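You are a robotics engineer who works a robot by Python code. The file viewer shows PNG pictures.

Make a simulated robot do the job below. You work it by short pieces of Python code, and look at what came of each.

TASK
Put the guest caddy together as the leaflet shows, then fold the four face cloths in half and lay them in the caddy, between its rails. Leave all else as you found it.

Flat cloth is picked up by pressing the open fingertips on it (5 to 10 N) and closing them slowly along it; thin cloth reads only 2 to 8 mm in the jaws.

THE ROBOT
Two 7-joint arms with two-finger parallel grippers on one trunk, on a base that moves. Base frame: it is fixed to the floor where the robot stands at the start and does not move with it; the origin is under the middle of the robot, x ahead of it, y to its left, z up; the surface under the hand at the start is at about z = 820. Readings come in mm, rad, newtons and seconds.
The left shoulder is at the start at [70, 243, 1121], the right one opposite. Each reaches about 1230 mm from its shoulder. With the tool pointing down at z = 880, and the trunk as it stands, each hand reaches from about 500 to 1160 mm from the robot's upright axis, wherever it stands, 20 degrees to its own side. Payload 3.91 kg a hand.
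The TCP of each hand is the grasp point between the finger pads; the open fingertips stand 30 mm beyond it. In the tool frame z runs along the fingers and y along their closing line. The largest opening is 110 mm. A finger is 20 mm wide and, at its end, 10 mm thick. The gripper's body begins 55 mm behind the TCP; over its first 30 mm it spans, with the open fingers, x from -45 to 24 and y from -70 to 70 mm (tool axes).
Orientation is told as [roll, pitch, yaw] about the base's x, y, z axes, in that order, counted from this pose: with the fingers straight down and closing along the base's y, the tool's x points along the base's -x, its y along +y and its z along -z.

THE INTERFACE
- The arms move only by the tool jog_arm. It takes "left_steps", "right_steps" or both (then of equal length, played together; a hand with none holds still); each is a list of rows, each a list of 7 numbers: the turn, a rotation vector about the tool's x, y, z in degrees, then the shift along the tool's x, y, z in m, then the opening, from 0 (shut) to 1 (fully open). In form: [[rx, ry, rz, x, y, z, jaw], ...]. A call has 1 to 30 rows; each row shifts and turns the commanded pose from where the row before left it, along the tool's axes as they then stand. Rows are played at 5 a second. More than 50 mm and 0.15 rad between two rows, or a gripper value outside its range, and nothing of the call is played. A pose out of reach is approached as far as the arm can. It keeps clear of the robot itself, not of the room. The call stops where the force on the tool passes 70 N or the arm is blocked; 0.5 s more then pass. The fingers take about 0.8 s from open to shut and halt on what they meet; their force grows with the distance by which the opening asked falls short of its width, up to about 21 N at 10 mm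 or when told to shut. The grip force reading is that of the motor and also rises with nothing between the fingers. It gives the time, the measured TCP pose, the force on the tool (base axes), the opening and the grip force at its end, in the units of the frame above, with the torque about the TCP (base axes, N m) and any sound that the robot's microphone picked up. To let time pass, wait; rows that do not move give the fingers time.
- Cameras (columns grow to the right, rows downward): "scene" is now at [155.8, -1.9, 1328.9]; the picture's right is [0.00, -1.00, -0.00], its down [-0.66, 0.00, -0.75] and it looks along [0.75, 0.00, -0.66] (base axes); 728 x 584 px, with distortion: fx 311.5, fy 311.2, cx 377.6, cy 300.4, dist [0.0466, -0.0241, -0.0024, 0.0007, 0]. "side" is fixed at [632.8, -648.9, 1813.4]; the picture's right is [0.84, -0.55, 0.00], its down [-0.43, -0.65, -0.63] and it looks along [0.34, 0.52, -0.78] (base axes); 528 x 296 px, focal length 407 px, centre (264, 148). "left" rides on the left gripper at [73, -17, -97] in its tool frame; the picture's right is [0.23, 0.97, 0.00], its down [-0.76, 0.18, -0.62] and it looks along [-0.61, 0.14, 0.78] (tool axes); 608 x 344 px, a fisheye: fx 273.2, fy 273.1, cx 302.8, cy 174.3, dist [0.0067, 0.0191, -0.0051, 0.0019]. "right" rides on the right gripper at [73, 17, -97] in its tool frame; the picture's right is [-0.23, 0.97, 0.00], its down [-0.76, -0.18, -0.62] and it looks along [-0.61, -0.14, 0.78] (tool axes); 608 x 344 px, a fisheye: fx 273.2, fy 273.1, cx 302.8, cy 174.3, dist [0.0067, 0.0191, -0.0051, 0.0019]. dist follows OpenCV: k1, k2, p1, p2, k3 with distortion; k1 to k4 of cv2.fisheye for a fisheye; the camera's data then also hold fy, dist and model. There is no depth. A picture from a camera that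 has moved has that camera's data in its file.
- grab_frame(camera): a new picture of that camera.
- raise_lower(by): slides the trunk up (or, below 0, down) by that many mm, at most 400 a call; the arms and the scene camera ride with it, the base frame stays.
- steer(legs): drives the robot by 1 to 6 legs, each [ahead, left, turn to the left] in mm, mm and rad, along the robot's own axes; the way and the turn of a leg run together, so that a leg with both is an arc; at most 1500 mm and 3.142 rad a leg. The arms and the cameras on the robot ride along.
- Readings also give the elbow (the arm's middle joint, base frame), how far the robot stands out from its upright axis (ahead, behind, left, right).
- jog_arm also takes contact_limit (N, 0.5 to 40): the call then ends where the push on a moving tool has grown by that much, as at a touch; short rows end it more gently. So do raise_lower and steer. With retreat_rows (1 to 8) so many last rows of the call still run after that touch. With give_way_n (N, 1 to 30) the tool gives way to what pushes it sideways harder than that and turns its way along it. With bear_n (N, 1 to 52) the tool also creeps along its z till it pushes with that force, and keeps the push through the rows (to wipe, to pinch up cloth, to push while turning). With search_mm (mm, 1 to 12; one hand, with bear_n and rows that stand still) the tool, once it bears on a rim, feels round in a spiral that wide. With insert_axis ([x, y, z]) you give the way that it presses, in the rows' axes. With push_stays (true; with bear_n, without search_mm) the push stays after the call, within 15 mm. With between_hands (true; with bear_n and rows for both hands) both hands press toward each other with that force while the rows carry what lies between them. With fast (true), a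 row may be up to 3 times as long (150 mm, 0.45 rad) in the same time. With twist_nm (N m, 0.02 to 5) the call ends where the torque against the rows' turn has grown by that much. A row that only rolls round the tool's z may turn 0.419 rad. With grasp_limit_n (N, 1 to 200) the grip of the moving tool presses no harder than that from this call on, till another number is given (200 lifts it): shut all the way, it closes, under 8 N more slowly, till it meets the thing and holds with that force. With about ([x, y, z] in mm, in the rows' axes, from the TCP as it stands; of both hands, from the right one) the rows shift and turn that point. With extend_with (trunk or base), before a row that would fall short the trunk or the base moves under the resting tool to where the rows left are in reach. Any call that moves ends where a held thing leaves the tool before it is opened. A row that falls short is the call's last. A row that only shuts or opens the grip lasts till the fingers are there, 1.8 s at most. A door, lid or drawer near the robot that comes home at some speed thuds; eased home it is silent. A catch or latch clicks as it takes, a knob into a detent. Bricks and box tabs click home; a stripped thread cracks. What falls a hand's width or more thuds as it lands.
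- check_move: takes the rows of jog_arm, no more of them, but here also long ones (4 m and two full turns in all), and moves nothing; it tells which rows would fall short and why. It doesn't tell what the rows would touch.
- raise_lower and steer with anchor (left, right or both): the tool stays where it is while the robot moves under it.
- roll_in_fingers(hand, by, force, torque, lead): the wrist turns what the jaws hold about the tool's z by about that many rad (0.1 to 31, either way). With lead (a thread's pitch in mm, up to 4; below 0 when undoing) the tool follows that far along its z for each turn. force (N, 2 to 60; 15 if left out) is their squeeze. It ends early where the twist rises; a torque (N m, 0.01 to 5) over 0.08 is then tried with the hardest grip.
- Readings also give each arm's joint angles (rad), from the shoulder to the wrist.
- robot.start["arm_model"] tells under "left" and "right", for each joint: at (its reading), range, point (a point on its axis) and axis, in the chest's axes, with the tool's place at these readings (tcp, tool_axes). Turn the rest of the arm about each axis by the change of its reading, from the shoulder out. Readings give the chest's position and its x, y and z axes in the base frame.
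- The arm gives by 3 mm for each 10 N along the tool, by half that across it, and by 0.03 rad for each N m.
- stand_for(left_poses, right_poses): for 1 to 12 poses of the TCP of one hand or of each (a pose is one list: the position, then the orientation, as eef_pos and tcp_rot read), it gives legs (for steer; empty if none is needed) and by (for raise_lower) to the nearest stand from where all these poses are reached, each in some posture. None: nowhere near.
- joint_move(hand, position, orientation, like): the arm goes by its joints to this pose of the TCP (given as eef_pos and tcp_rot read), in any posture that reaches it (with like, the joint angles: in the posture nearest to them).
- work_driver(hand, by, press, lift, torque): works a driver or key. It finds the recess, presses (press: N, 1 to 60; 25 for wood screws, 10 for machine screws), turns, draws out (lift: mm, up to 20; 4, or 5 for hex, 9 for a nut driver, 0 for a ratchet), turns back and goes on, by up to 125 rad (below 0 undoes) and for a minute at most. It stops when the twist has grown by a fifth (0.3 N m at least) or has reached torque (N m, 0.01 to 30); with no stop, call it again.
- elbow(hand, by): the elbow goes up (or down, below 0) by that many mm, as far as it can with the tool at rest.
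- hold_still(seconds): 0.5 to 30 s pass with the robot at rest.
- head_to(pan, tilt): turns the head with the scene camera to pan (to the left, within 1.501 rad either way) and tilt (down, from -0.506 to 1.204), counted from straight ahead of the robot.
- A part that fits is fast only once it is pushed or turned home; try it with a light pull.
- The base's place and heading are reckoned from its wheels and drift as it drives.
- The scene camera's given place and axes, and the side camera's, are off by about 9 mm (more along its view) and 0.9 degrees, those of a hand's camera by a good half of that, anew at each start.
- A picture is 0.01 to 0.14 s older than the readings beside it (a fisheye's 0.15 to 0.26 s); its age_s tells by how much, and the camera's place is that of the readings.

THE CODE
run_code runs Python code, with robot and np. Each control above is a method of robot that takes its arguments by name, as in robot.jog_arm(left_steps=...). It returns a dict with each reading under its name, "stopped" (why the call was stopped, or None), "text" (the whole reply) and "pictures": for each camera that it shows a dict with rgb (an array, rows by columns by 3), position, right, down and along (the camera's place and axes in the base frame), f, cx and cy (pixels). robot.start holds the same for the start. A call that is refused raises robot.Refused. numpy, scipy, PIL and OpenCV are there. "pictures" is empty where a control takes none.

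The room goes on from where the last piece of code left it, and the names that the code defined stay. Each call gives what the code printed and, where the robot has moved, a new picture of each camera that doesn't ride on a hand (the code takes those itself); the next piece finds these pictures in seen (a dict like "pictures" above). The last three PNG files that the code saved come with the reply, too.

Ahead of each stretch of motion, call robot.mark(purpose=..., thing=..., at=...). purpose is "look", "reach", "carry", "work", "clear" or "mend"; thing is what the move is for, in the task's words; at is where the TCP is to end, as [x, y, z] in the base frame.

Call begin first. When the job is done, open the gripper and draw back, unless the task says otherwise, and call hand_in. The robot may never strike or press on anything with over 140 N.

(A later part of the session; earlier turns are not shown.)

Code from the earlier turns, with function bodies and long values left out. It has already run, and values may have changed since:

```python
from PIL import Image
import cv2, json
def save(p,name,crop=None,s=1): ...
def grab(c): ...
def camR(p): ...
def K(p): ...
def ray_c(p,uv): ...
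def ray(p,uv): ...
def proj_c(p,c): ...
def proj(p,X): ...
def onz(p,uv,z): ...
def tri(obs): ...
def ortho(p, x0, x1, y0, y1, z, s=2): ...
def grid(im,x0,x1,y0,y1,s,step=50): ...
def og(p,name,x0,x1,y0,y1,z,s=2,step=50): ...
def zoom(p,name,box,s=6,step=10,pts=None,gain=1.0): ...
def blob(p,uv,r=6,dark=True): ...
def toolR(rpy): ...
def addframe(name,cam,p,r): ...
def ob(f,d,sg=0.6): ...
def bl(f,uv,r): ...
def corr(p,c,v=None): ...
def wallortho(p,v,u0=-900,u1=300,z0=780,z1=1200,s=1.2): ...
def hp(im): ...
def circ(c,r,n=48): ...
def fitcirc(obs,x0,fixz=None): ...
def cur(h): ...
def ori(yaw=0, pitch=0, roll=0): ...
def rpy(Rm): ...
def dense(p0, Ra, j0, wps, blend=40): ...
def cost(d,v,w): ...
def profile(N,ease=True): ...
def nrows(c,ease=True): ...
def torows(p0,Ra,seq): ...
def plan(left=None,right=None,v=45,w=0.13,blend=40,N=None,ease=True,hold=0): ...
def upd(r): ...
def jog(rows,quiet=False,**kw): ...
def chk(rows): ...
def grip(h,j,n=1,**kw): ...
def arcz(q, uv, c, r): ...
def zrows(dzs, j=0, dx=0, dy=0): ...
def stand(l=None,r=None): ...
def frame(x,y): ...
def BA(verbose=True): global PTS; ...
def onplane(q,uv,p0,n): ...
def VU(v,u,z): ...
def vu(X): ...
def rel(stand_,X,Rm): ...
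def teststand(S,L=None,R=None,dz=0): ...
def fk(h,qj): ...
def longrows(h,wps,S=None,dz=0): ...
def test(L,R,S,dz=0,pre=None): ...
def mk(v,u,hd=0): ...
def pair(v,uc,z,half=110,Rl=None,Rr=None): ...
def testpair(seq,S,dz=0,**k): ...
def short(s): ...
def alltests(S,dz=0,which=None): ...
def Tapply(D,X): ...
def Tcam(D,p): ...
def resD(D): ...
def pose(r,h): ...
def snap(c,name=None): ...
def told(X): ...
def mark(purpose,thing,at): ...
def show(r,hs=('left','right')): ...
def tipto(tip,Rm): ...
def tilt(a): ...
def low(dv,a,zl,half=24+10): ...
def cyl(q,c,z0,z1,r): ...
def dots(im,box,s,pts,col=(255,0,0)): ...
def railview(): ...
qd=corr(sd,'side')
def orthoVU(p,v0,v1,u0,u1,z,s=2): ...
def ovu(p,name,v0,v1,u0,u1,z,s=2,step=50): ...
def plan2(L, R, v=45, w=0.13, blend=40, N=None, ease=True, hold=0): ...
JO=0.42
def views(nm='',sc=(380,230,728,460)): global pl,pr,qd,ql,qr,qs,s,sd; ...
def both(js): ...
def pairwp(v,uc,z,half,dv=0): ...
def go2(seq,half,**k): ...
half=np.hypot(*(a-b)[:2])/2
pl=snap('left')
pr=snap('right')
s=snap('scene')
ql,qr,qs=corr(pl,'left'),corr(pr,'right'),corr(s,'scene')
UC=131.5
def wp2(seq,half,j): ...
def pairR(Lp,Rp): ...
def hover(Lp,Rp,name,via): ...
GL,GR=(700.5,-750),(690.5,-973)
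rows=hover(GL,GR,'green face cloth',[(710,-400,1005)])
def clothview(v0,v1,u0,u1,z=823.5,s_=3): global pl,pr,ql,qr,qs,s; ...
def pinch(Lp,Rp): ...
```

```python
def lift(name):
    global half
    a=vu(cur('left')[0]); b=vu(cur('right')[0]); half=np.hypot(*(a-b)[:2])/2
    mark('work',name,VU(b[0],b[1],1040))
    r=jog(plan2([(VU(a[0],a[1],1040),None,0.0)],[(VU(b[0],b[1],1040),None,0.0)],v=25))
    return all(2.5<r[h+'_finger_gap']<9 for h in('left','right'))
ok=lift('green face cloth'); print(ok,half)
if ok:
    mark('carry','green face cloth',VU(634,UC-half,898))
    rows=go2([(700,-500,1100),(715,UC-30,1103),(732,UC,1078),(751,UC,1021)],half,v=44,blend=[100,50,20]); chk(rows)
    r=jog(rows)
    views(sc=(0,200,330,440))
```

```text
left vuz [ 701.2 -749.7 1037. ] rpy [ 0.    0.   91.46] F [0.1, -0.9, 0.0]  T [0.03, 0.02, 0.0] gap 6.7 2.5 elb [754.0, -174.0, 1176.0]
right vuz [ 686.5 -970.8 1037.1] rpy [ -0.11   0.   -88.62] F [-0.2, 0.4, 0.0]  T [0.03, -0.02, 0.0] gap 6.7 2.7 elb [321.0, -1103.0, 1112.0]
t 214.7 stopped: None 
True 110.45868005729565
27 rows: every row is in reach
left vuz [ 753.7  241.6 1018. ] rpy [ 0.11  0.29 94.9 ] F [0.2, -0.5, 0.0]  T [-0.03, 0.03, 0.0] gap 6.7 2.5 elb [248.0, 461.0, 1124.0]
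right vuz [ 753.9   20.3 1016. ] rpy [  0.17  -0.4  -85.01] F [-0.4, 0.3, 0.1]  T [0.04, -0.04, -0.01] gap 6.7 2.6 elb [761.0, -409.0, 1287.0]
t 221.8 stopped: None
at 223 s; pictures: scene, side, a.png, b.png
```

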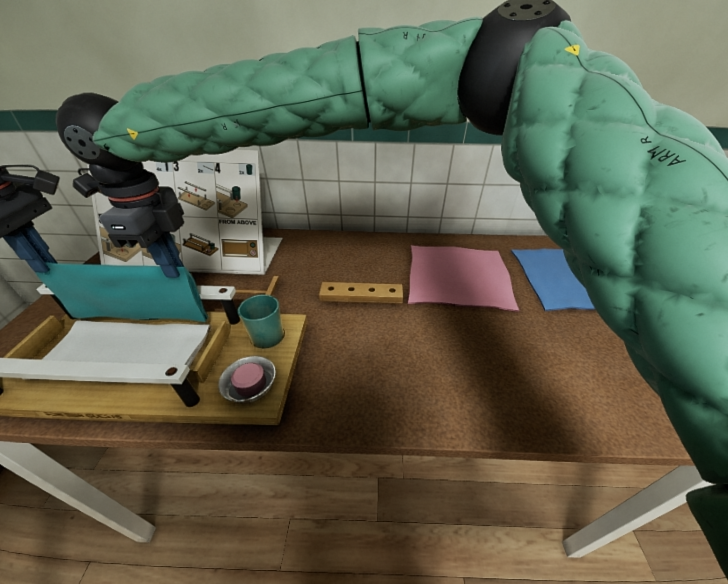

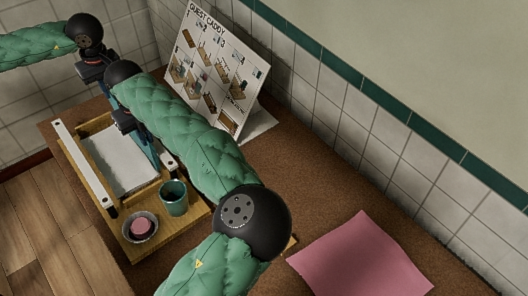

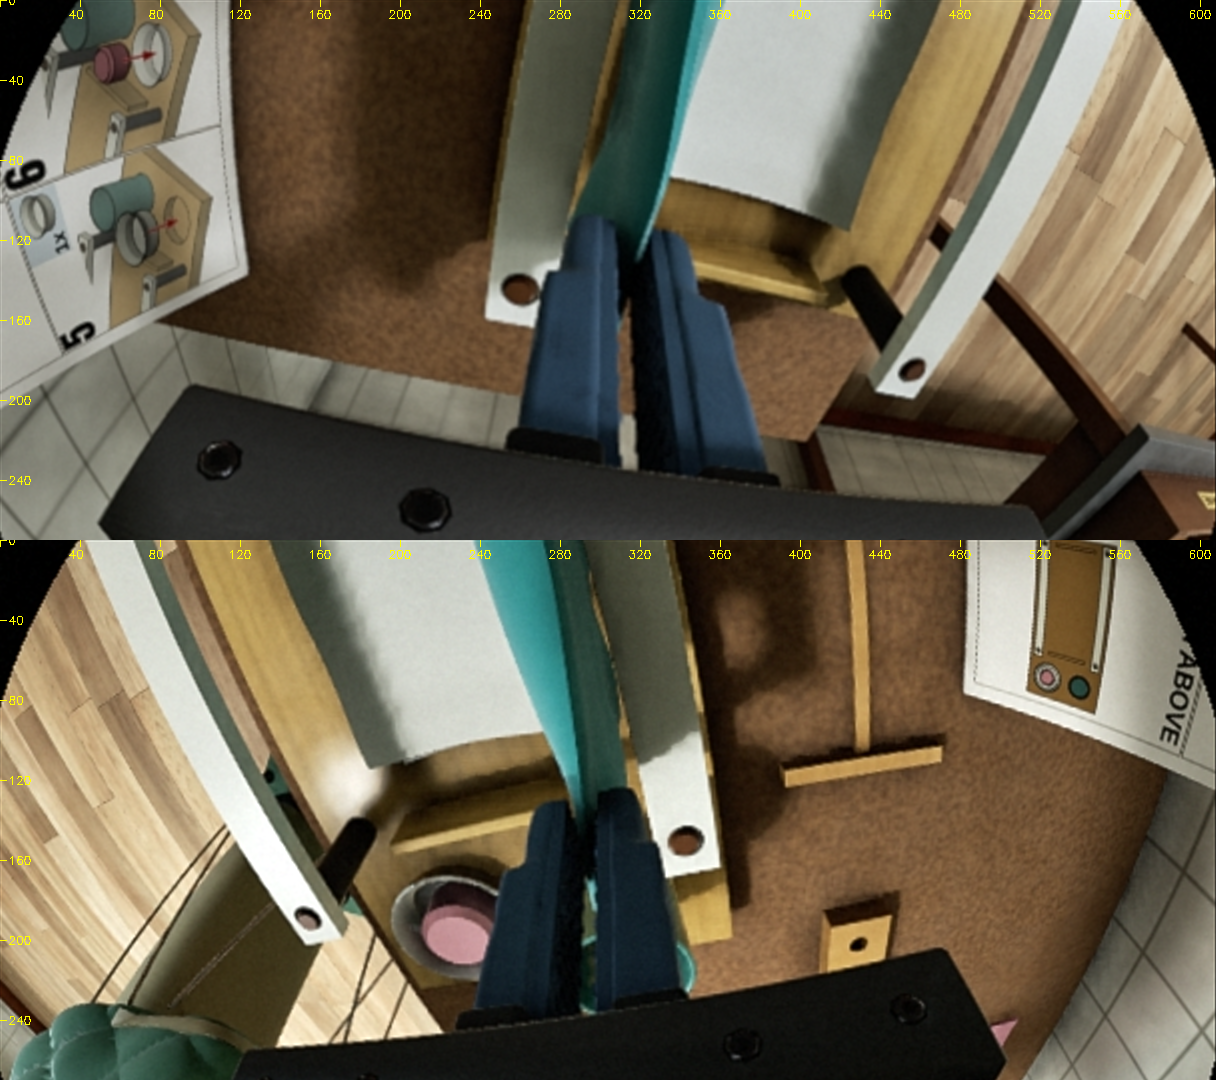

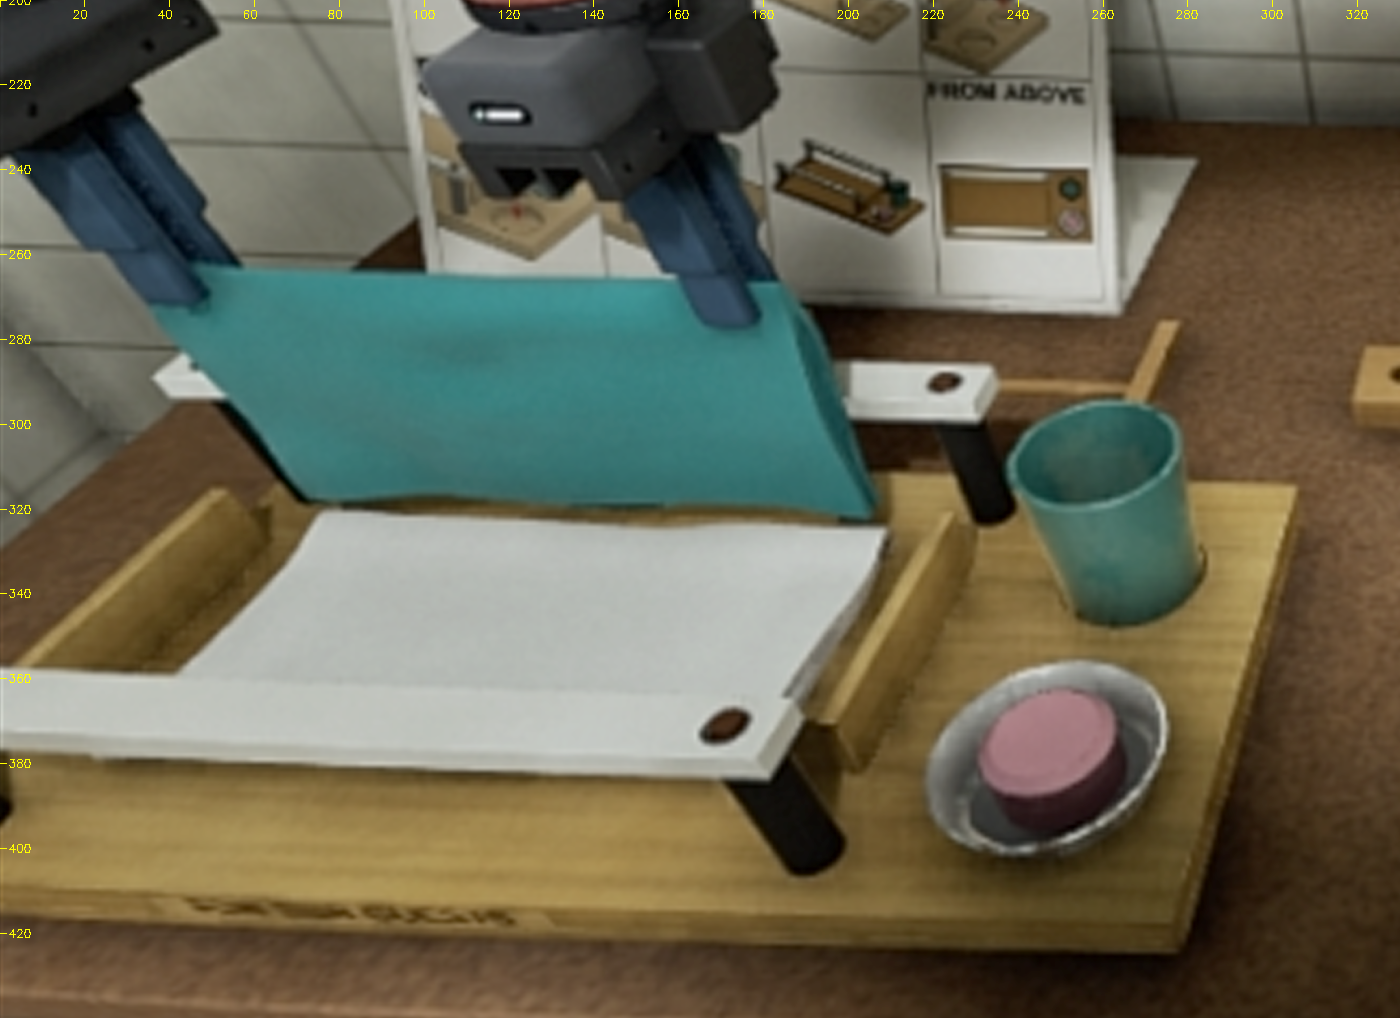

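```python
print(half, [ovu(h) if False else None for h in ('left','right')])
mark('carry','green face cloth',VU(634,UC+half,898))
rows=go2([(749,UC,1010),(727,UC,995),(667,UC,938),(634,UC,898)],half,v=15,blend=[5,15,20])
print(len(rows['left_steps']))
jog(rows)
views(sc=(0,200,330,440))
```

```text
110.45868005729565 [None, None]
14
left vuz [633.8 242.6 897.8] rpy [ 0.17 -0.11 94.9 ] F [0.5, -0.8, 0.9]  T [-0.03, 0.01, -0.02] gap 4.6 21.0 elb [123.0, 452.0, 1127.0]
right vuz [633.8  21.4 898.4] rpy [  0.17   0.   -85.01] F [0.0, 0.5, 0.4]  T [0.02, -0.07, 0.0] gap 6.6 2.6 elb [762.0, -379.0, 1250.0]
t 226.9 stopped: None
at 227 s; pictures: scene, side, a.png, b.png
```

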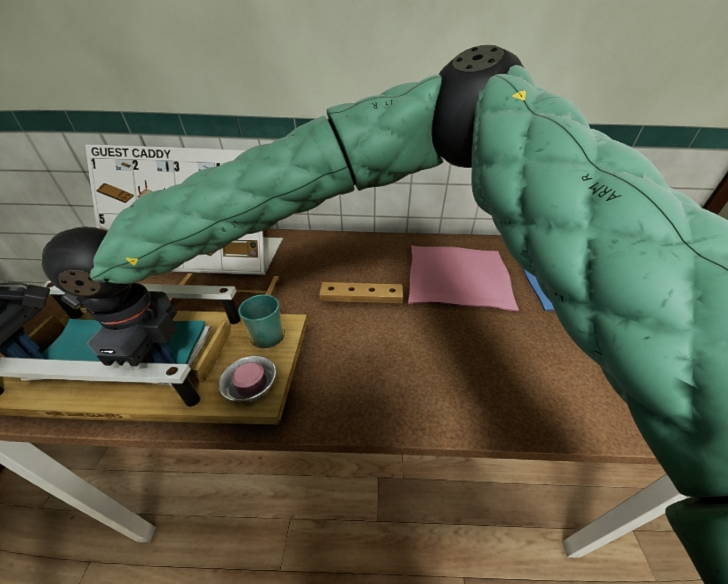

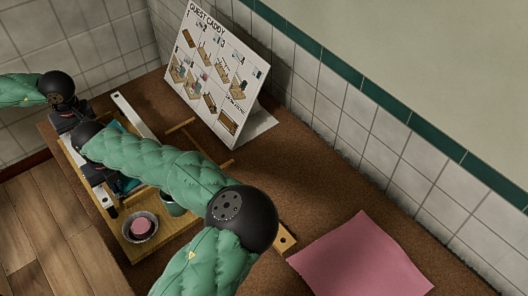

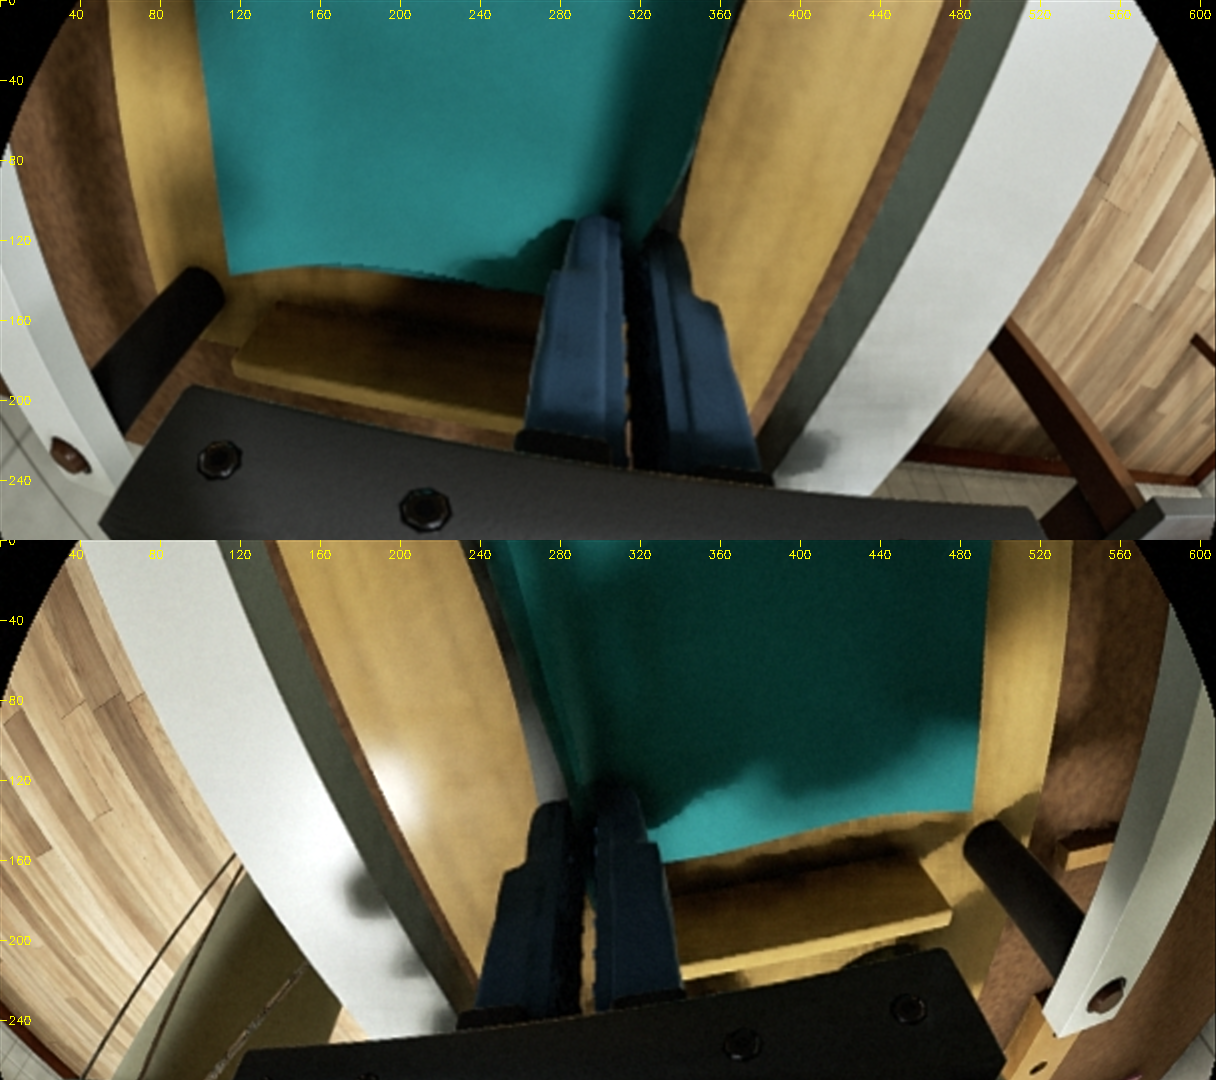

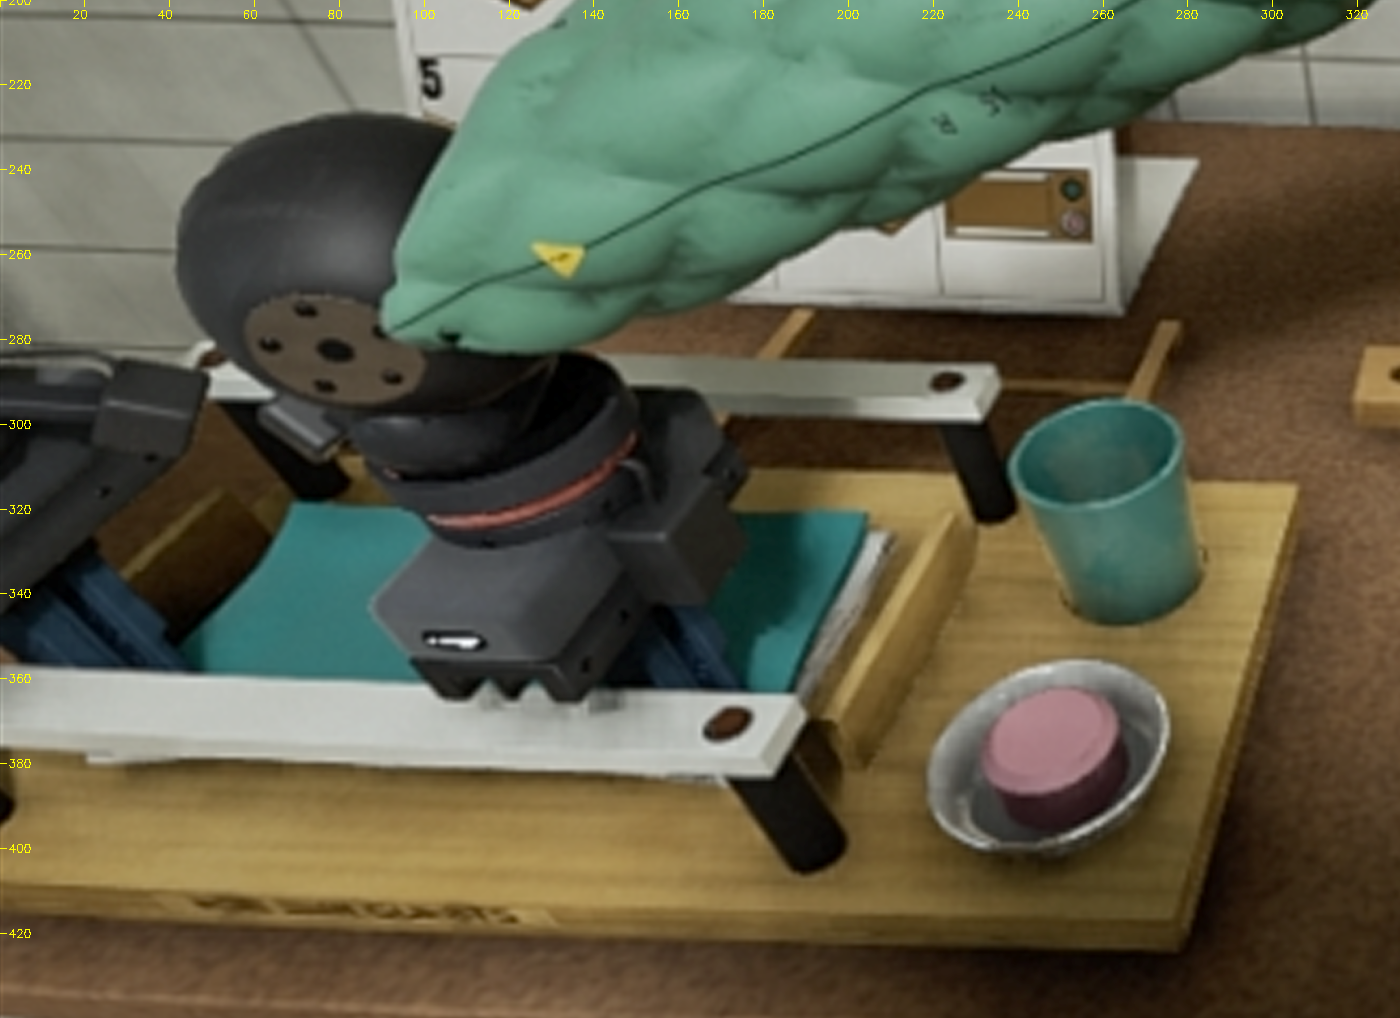

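```python
import inspect
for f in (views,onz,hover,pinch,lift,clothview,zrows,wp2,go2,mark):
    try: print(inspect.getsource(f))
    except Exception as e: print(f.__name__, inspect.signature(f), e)
for z in (862,868):
    print(z, vu(onz(ql,(115,137),z)), vu(onz(qr,(486,135),z)))
```

```text
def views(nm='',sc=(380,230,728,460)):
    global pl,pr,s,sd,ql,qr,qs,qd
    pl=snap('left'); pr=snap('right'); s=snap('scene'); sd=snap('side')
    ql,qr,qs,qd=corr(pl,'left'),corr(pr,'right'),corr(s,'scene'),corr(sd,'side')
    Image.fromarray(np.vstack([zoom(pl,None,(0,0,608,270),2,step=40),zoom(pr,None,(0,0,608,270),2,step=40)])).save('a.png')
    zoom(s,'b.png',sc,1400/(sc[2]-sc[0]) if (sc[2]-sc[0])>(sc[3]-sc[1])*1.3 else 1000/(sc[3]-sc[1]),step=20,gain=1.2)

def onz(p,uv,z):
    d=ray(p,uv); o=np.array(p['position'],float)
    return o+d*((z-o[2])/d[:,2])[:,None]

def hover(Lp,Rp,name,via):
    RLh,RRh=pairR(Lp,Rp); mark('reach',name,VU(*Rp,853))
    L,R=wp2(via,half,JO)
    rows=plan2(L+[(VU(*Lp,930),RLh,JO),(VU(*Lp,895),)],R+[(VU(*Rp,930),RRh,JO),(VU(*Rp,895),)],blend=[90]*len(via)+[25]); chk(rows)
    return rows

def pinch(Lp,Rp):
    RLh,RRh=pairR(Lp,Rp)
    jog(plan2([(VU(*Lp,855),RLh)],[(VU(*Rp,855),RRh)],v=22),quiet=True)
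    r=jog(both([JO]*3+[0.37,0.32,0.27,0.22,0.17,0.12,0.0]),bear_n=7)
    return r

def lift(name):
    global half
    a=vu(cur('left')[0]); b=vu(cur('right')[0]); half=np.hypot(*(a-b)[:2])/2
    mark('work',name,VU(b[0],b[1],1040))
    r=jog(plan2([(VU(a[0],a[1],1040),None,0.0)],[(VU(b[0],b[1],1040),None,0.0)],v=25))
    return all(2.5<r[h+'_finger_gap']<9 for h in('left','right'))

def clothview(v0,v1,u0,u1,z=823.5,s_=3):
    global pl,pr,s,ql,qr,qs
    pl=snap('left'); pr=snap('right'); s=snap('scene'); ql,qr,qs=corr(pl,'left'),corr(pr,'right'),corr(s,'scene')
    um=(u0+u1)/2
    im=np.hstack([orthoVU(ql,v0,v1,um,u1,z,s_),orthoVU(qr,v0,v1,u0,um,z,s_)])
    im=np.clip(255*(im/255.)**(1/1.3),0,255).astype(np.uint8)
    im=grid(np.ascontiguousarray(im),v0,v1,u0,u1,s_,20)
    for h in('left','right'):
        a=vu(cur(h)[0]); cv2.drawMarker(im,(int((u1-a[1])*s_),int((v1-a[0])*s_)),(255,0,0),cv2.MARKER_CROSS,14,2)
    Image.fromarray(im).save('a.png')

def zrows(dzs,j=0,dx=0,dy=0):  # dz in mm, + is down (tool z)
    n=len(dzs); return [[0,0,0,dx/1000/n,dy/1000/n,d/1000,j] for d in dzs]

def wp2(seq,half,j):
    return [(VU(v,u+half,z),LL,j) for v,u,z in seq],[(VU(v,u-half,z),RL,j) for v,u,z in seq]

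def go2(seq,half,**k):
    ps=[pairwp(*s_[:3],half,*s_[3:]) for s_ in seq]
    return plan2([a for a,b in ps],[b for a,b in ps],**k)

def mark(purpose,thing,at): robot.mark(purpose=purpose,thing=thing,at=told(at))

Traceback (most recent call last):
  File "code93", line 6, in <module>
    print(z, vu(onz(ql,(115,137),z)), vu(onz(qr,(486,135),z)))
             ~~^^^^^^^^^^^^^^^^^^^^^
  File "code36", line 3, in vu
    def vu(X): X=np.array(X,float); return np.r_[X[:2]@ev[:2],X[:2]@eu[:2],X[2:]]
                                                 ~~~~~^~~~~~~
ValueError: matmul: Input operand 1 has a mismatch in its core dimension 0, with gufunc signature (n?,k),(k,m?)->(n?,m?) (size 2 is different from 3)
at 227 s; pictures: none, as the robot has not moved
```

```python
for z in (862,868):
    print(z, vu(onz(ql,(115,137),z)[0]), vu(onz(qr,(486,135),z)[0]))
print(tri([(qr,(486,135)),(qs,(204.5,321))]) if False else '')
```

```text
862 [751.62 274.06 862.  ] [758.22  -4.6  862.  ]
868 [746.9  269.47 868.  ] [753.68  -0.12 868.  ]

at 227 s; pictures: none, as the robot has not moved
```

```python
mark('clear','green face cloth',VU(645,UC+half,995))
jog({h+'_steps':zrows([-5],j=0.0)+zrows([0],j=0.22) for h in('left','right')})
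jog(plan2(*wp2([(634,UC,935),(645,UC,995)],half,0.22),v=30))
views(sc=(0,200,330,440))
```

```text
left vuz [633.4 242.7 902.9] rpy [ 0.17  0.   94.9 ] F [0.1, -0.3, 0.0]  T [0.04, 0.02, 0.0] gap 24.6 0.0 elb [123.0, 452.0, 1127.0]
right vuz [634.   21.5 903.5] rpy [  0.11  -0.11 -85.01] F [-0.3, -0.3, 0.0]  T [0.05, -0.03, 0.0] gap 24.5 0.1 elb [761.0, -379.0, 1252.0]
t 227.6 stopped: None 
left vuz [644.9 241.5 994.8] rpy [-0.17  0.   95.42] F [0.2, -0.3, 0.1]  T [0.03, 0.03, 0.0] gap 24.6 0.1 elb [137.0, 454.0, 1129.0]
right vuz [645.3  20.5 994.8] rpy [ -0.4    0.   -85.01] F [-0.4, -0.3, -0.1]  T [0.04, -0.06, 0.0] gap 24.5 0.0 elb [756.0, -399.0, 1291.0]
t 229.4 stopped: None
at 229 s; pictures: scene, side, a.png, b.png
```

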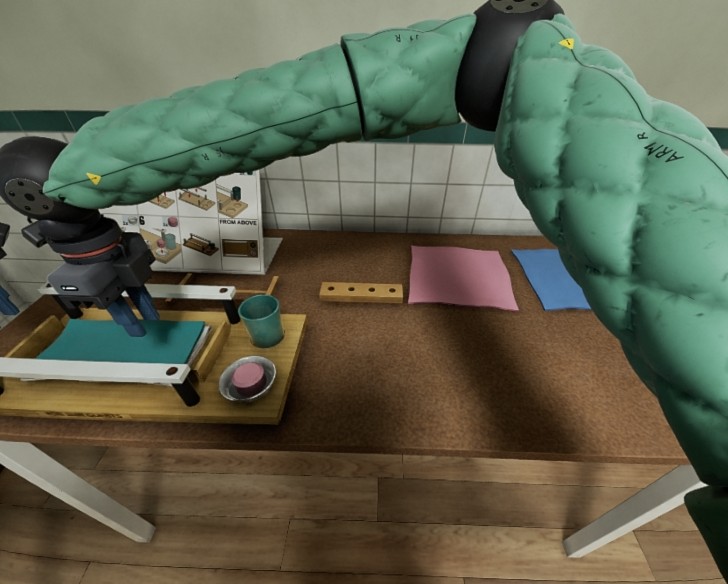

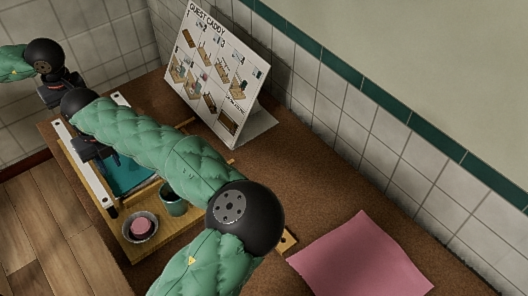

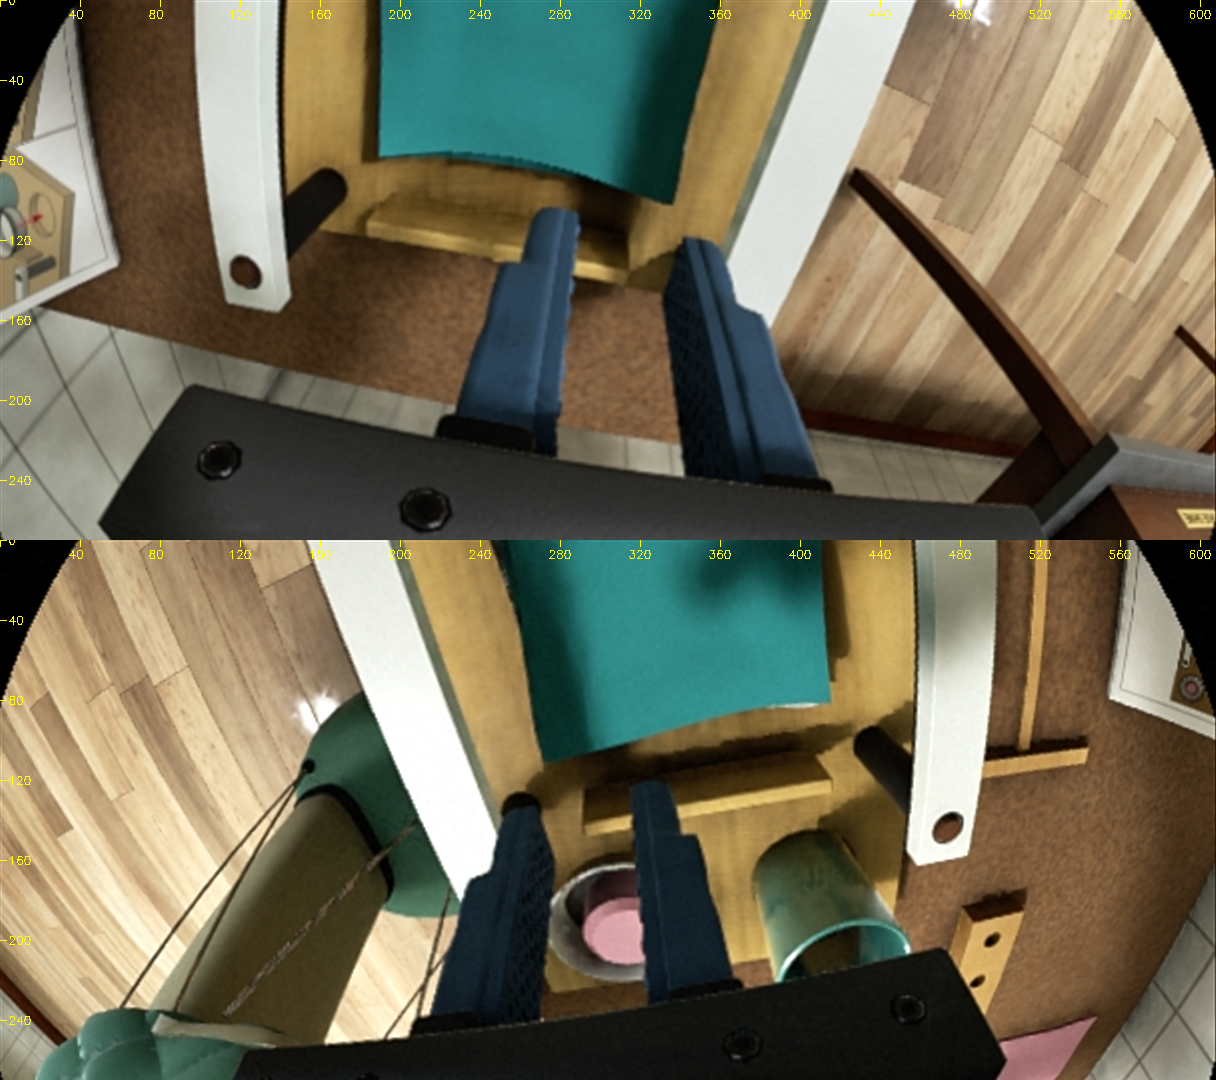

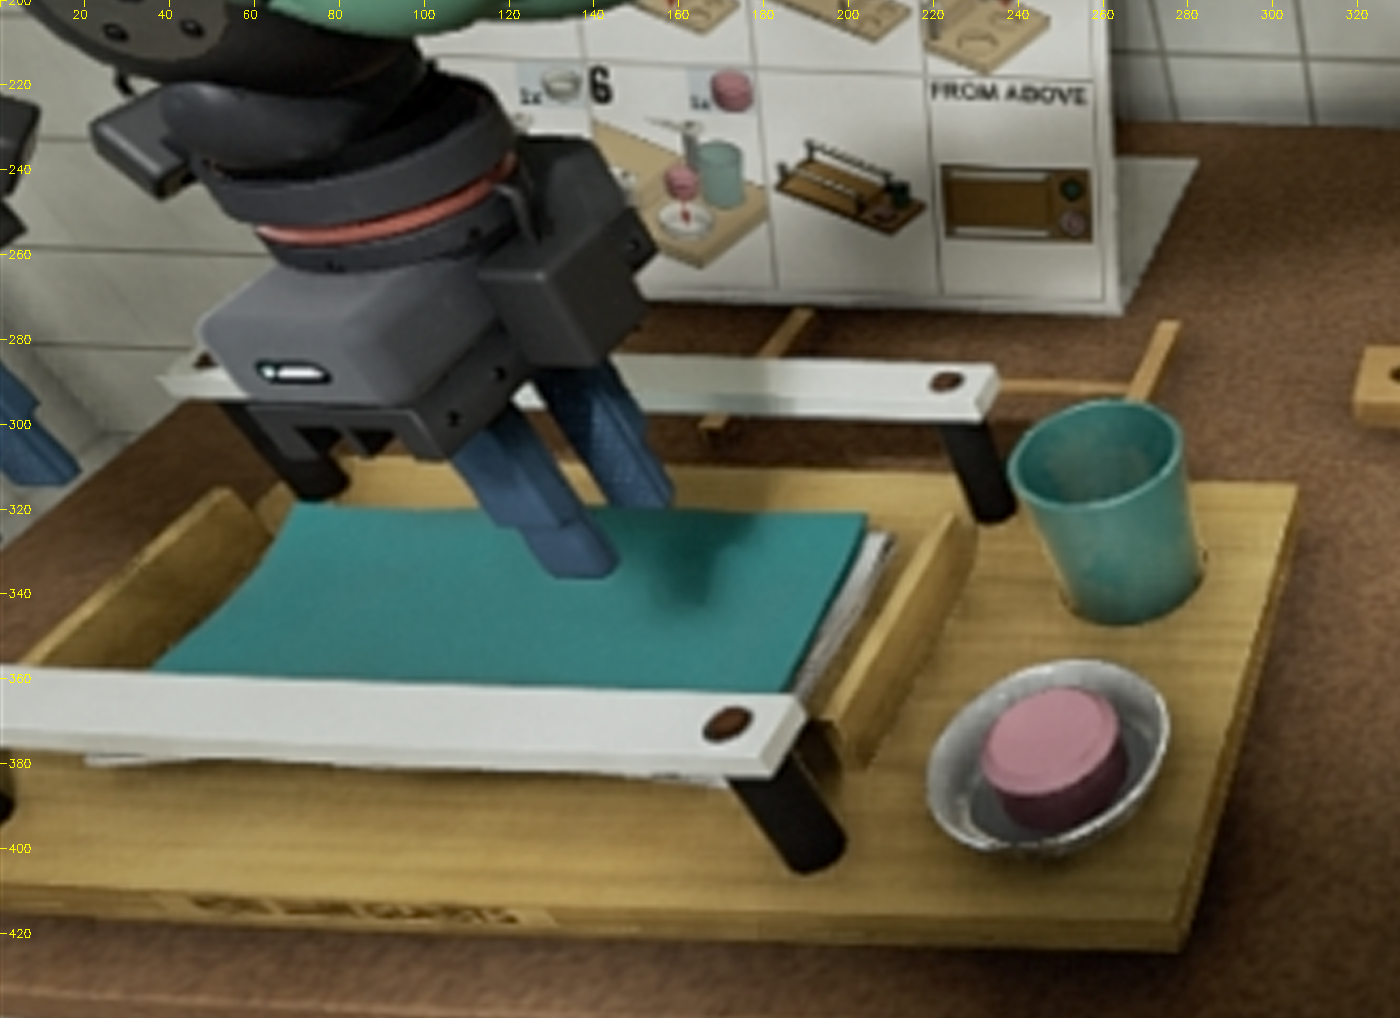

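```python
for nm,obs in dict(Lfar=[(ql,(190,78)),(qs,(69,318.7))],Rfar=[(qr,(414.5,81)),(qs,(204.5,321))]).items():
    X,e=tri([(p,np.array(uv,float)) for p,uv in obs]); print(nm,vu(X),e)
for z in (862,868,874):
    print(z,[np.round(vu(onz(p,uv,z)[0]),1) for p,uv in ((ql,(190,78)),(qr,(414.5,81)),(ql,(335.5,102)),(qr,(272,111)))])
im1=orthoVU(qs,820,1180,-1040,-380,823.5,2); im2=orthoVU(qd,820,1180,-1040,-380,823.5,2)
Image.fromarray(np.vstack([grid(np.ascontiguousarray(i),820,1180,-1040,-380,2,40) for i in (im1,im2)])).save('a.png')
```

```text
Lfar [742.81 264.54 873.44] [array([0., 0.]), array([ 0., -0.])]
Rfar [746.23   4.61 874.84] [array([0.2, 0.1]), array([-0.1,  0.1])]
862 [array([747.1, 269.2, 862. ]), array([750.6,  -0.6, 862. ]), array([616.1, 265.4, 862. ]), array([614.7,  -4.2, 862. ])]
868 [array([744.9, 266.8, 868. ]), array([748.5,   1.9, 868. ]), array([617.4, 263.1, 868. ]), array([616.1,  -1.6, 868. ])]
874 [array([742.6, 264.3, 874. ]), array([746.4,   4.4, 874. ]), array([618.7, 260.7, 874. ]), array([617.4,   0.9, 874. ])]
at 229 s; pictures: a.png
```

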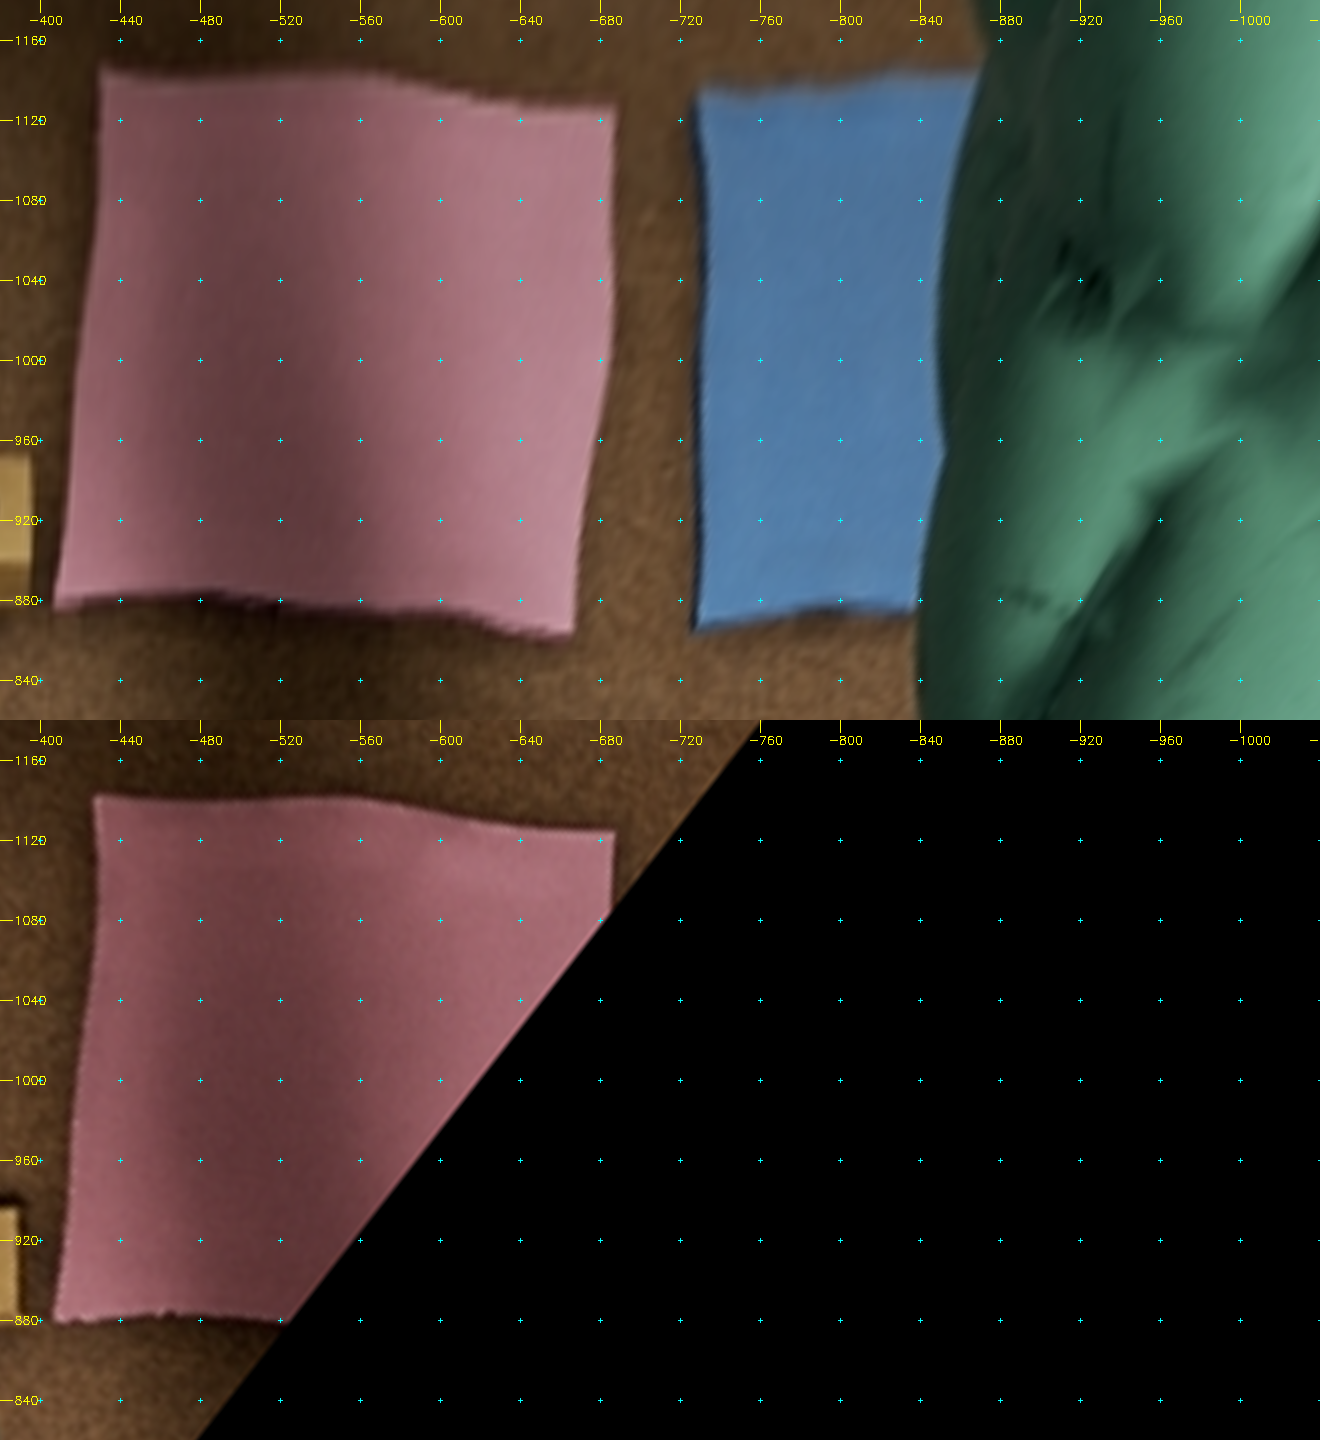

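```python
Lp=(1011.5,-442); Rp=(997,-664)
rows=hover(Lp,Rp,'pink face cloth',[(710,-400,1005)])
print(len(rows['left_steps']))
jog(rows)
clothview(840,1170,-710,-390)
```

```text
22 rows: every row is in reach
22
left vuz [1009.8 -442.3  894.2] rpy [ 0.11 -0.17 91.18] F [0.1, -0.2, 0.0]  T [0.03, 0.01, 0.0] gap 44.5 0.1 elb [744.0, 68.0, 1083.0]
right vuz [ 997.8 -661.8  893.4] rpy [  0.11   0.4  -88.73] F [-0.3, -0.2, -0.1]  T [0.03, -0.04, 0.0] gap 45.4 0.1 elb [683.0, -906.0, 1192.0]
t 235.0 stopped: None
at 235 s; pictures: scene, side, a.png
```

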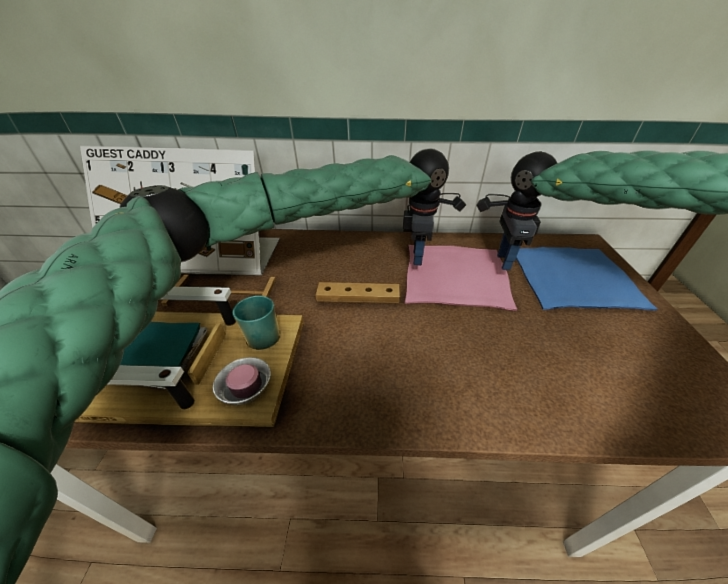

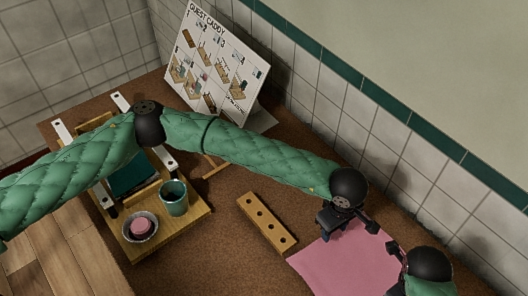

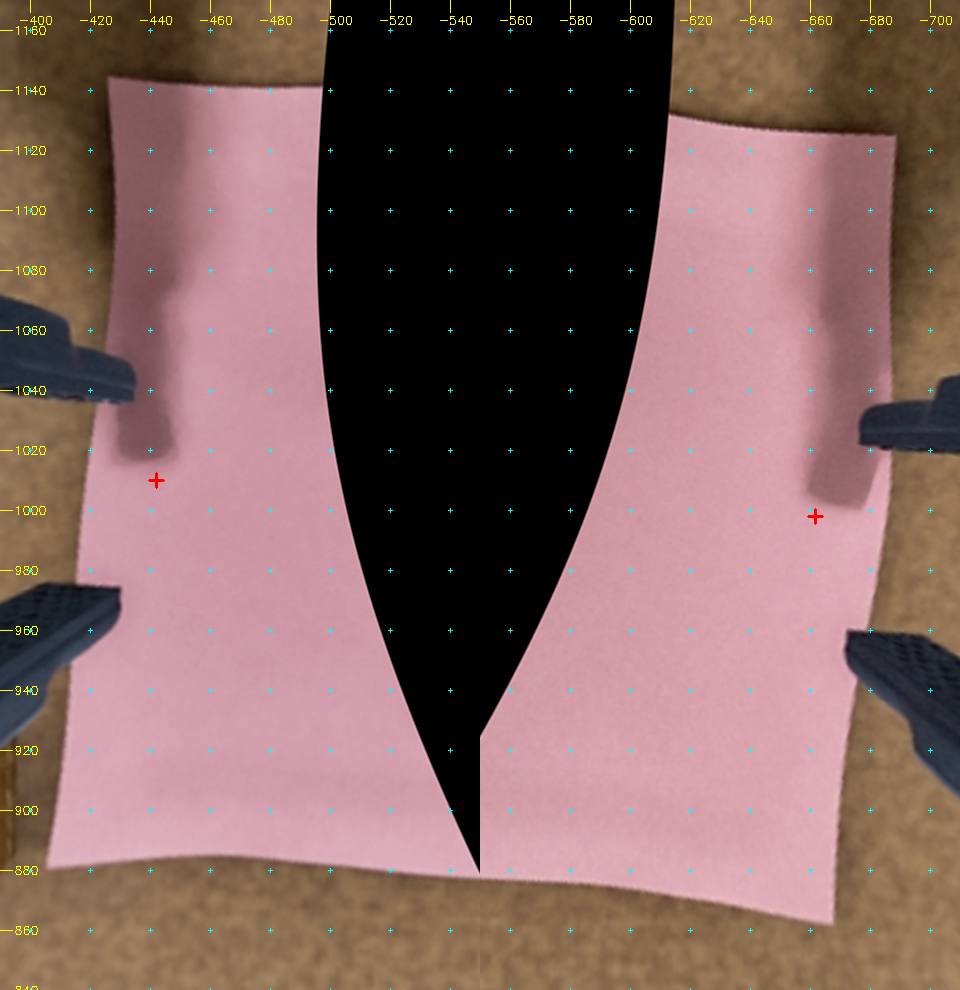

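```python
Lp=(1012,-441.5); Rp=(995,-663)
r=pinch(Lp,Rp)
ok=all(2.5<r[h+'_finger_gap']<9 for h in('left','right'))
print(ok)
if ok: print(lift('pink face cloth'),half)
views(sc=(370,120,600,320))
```

```text
left vuz [1011.3 -443.   853.3] rpy [-0.11 -0.23 90.49] F [-0.7, 0.7, 7.5] [-0.78, 0.83, 6.75] T [0.04, 0.05, 0.0] gap 7.4 4.8 elb [743.0, 64.0, 1062.0]
right vuz [ 995.3 -663.1  853.2] rpy [  0.17   0.   -89.13] F [-0.7, 1.1, 6.6] [-0.75, 0.39, 6.65] T [0.04, -0.01, -0.01] gap 7.7 4.2 elb [687.0, -904.0, 1173.0]
t 244.9 stopped: None 
True
left vuz [1010.8 -441.3 1037.2] rpy [-0.11 -0.23 90.6 ] F [0.2, -1.1, -0.2]  T [0.0, 0.02, -0.01] gap 6.6 4.1 elb [745.0, 63.0, 1156.0]
right vuz [ 995.6 -662.7 1036.9] rpy [  0.17  -0.11 -89.13] F [-0.4, 0.7, -0.2]  T [0.04, -0.06, 0.0] gap 6.7 2.8 elb [668.0, -907.0, 1245.0]
t 248.1 stopped: None 
True 110.31998912255203
at 249 s; pictures: scene, side, a.png, b.png
```

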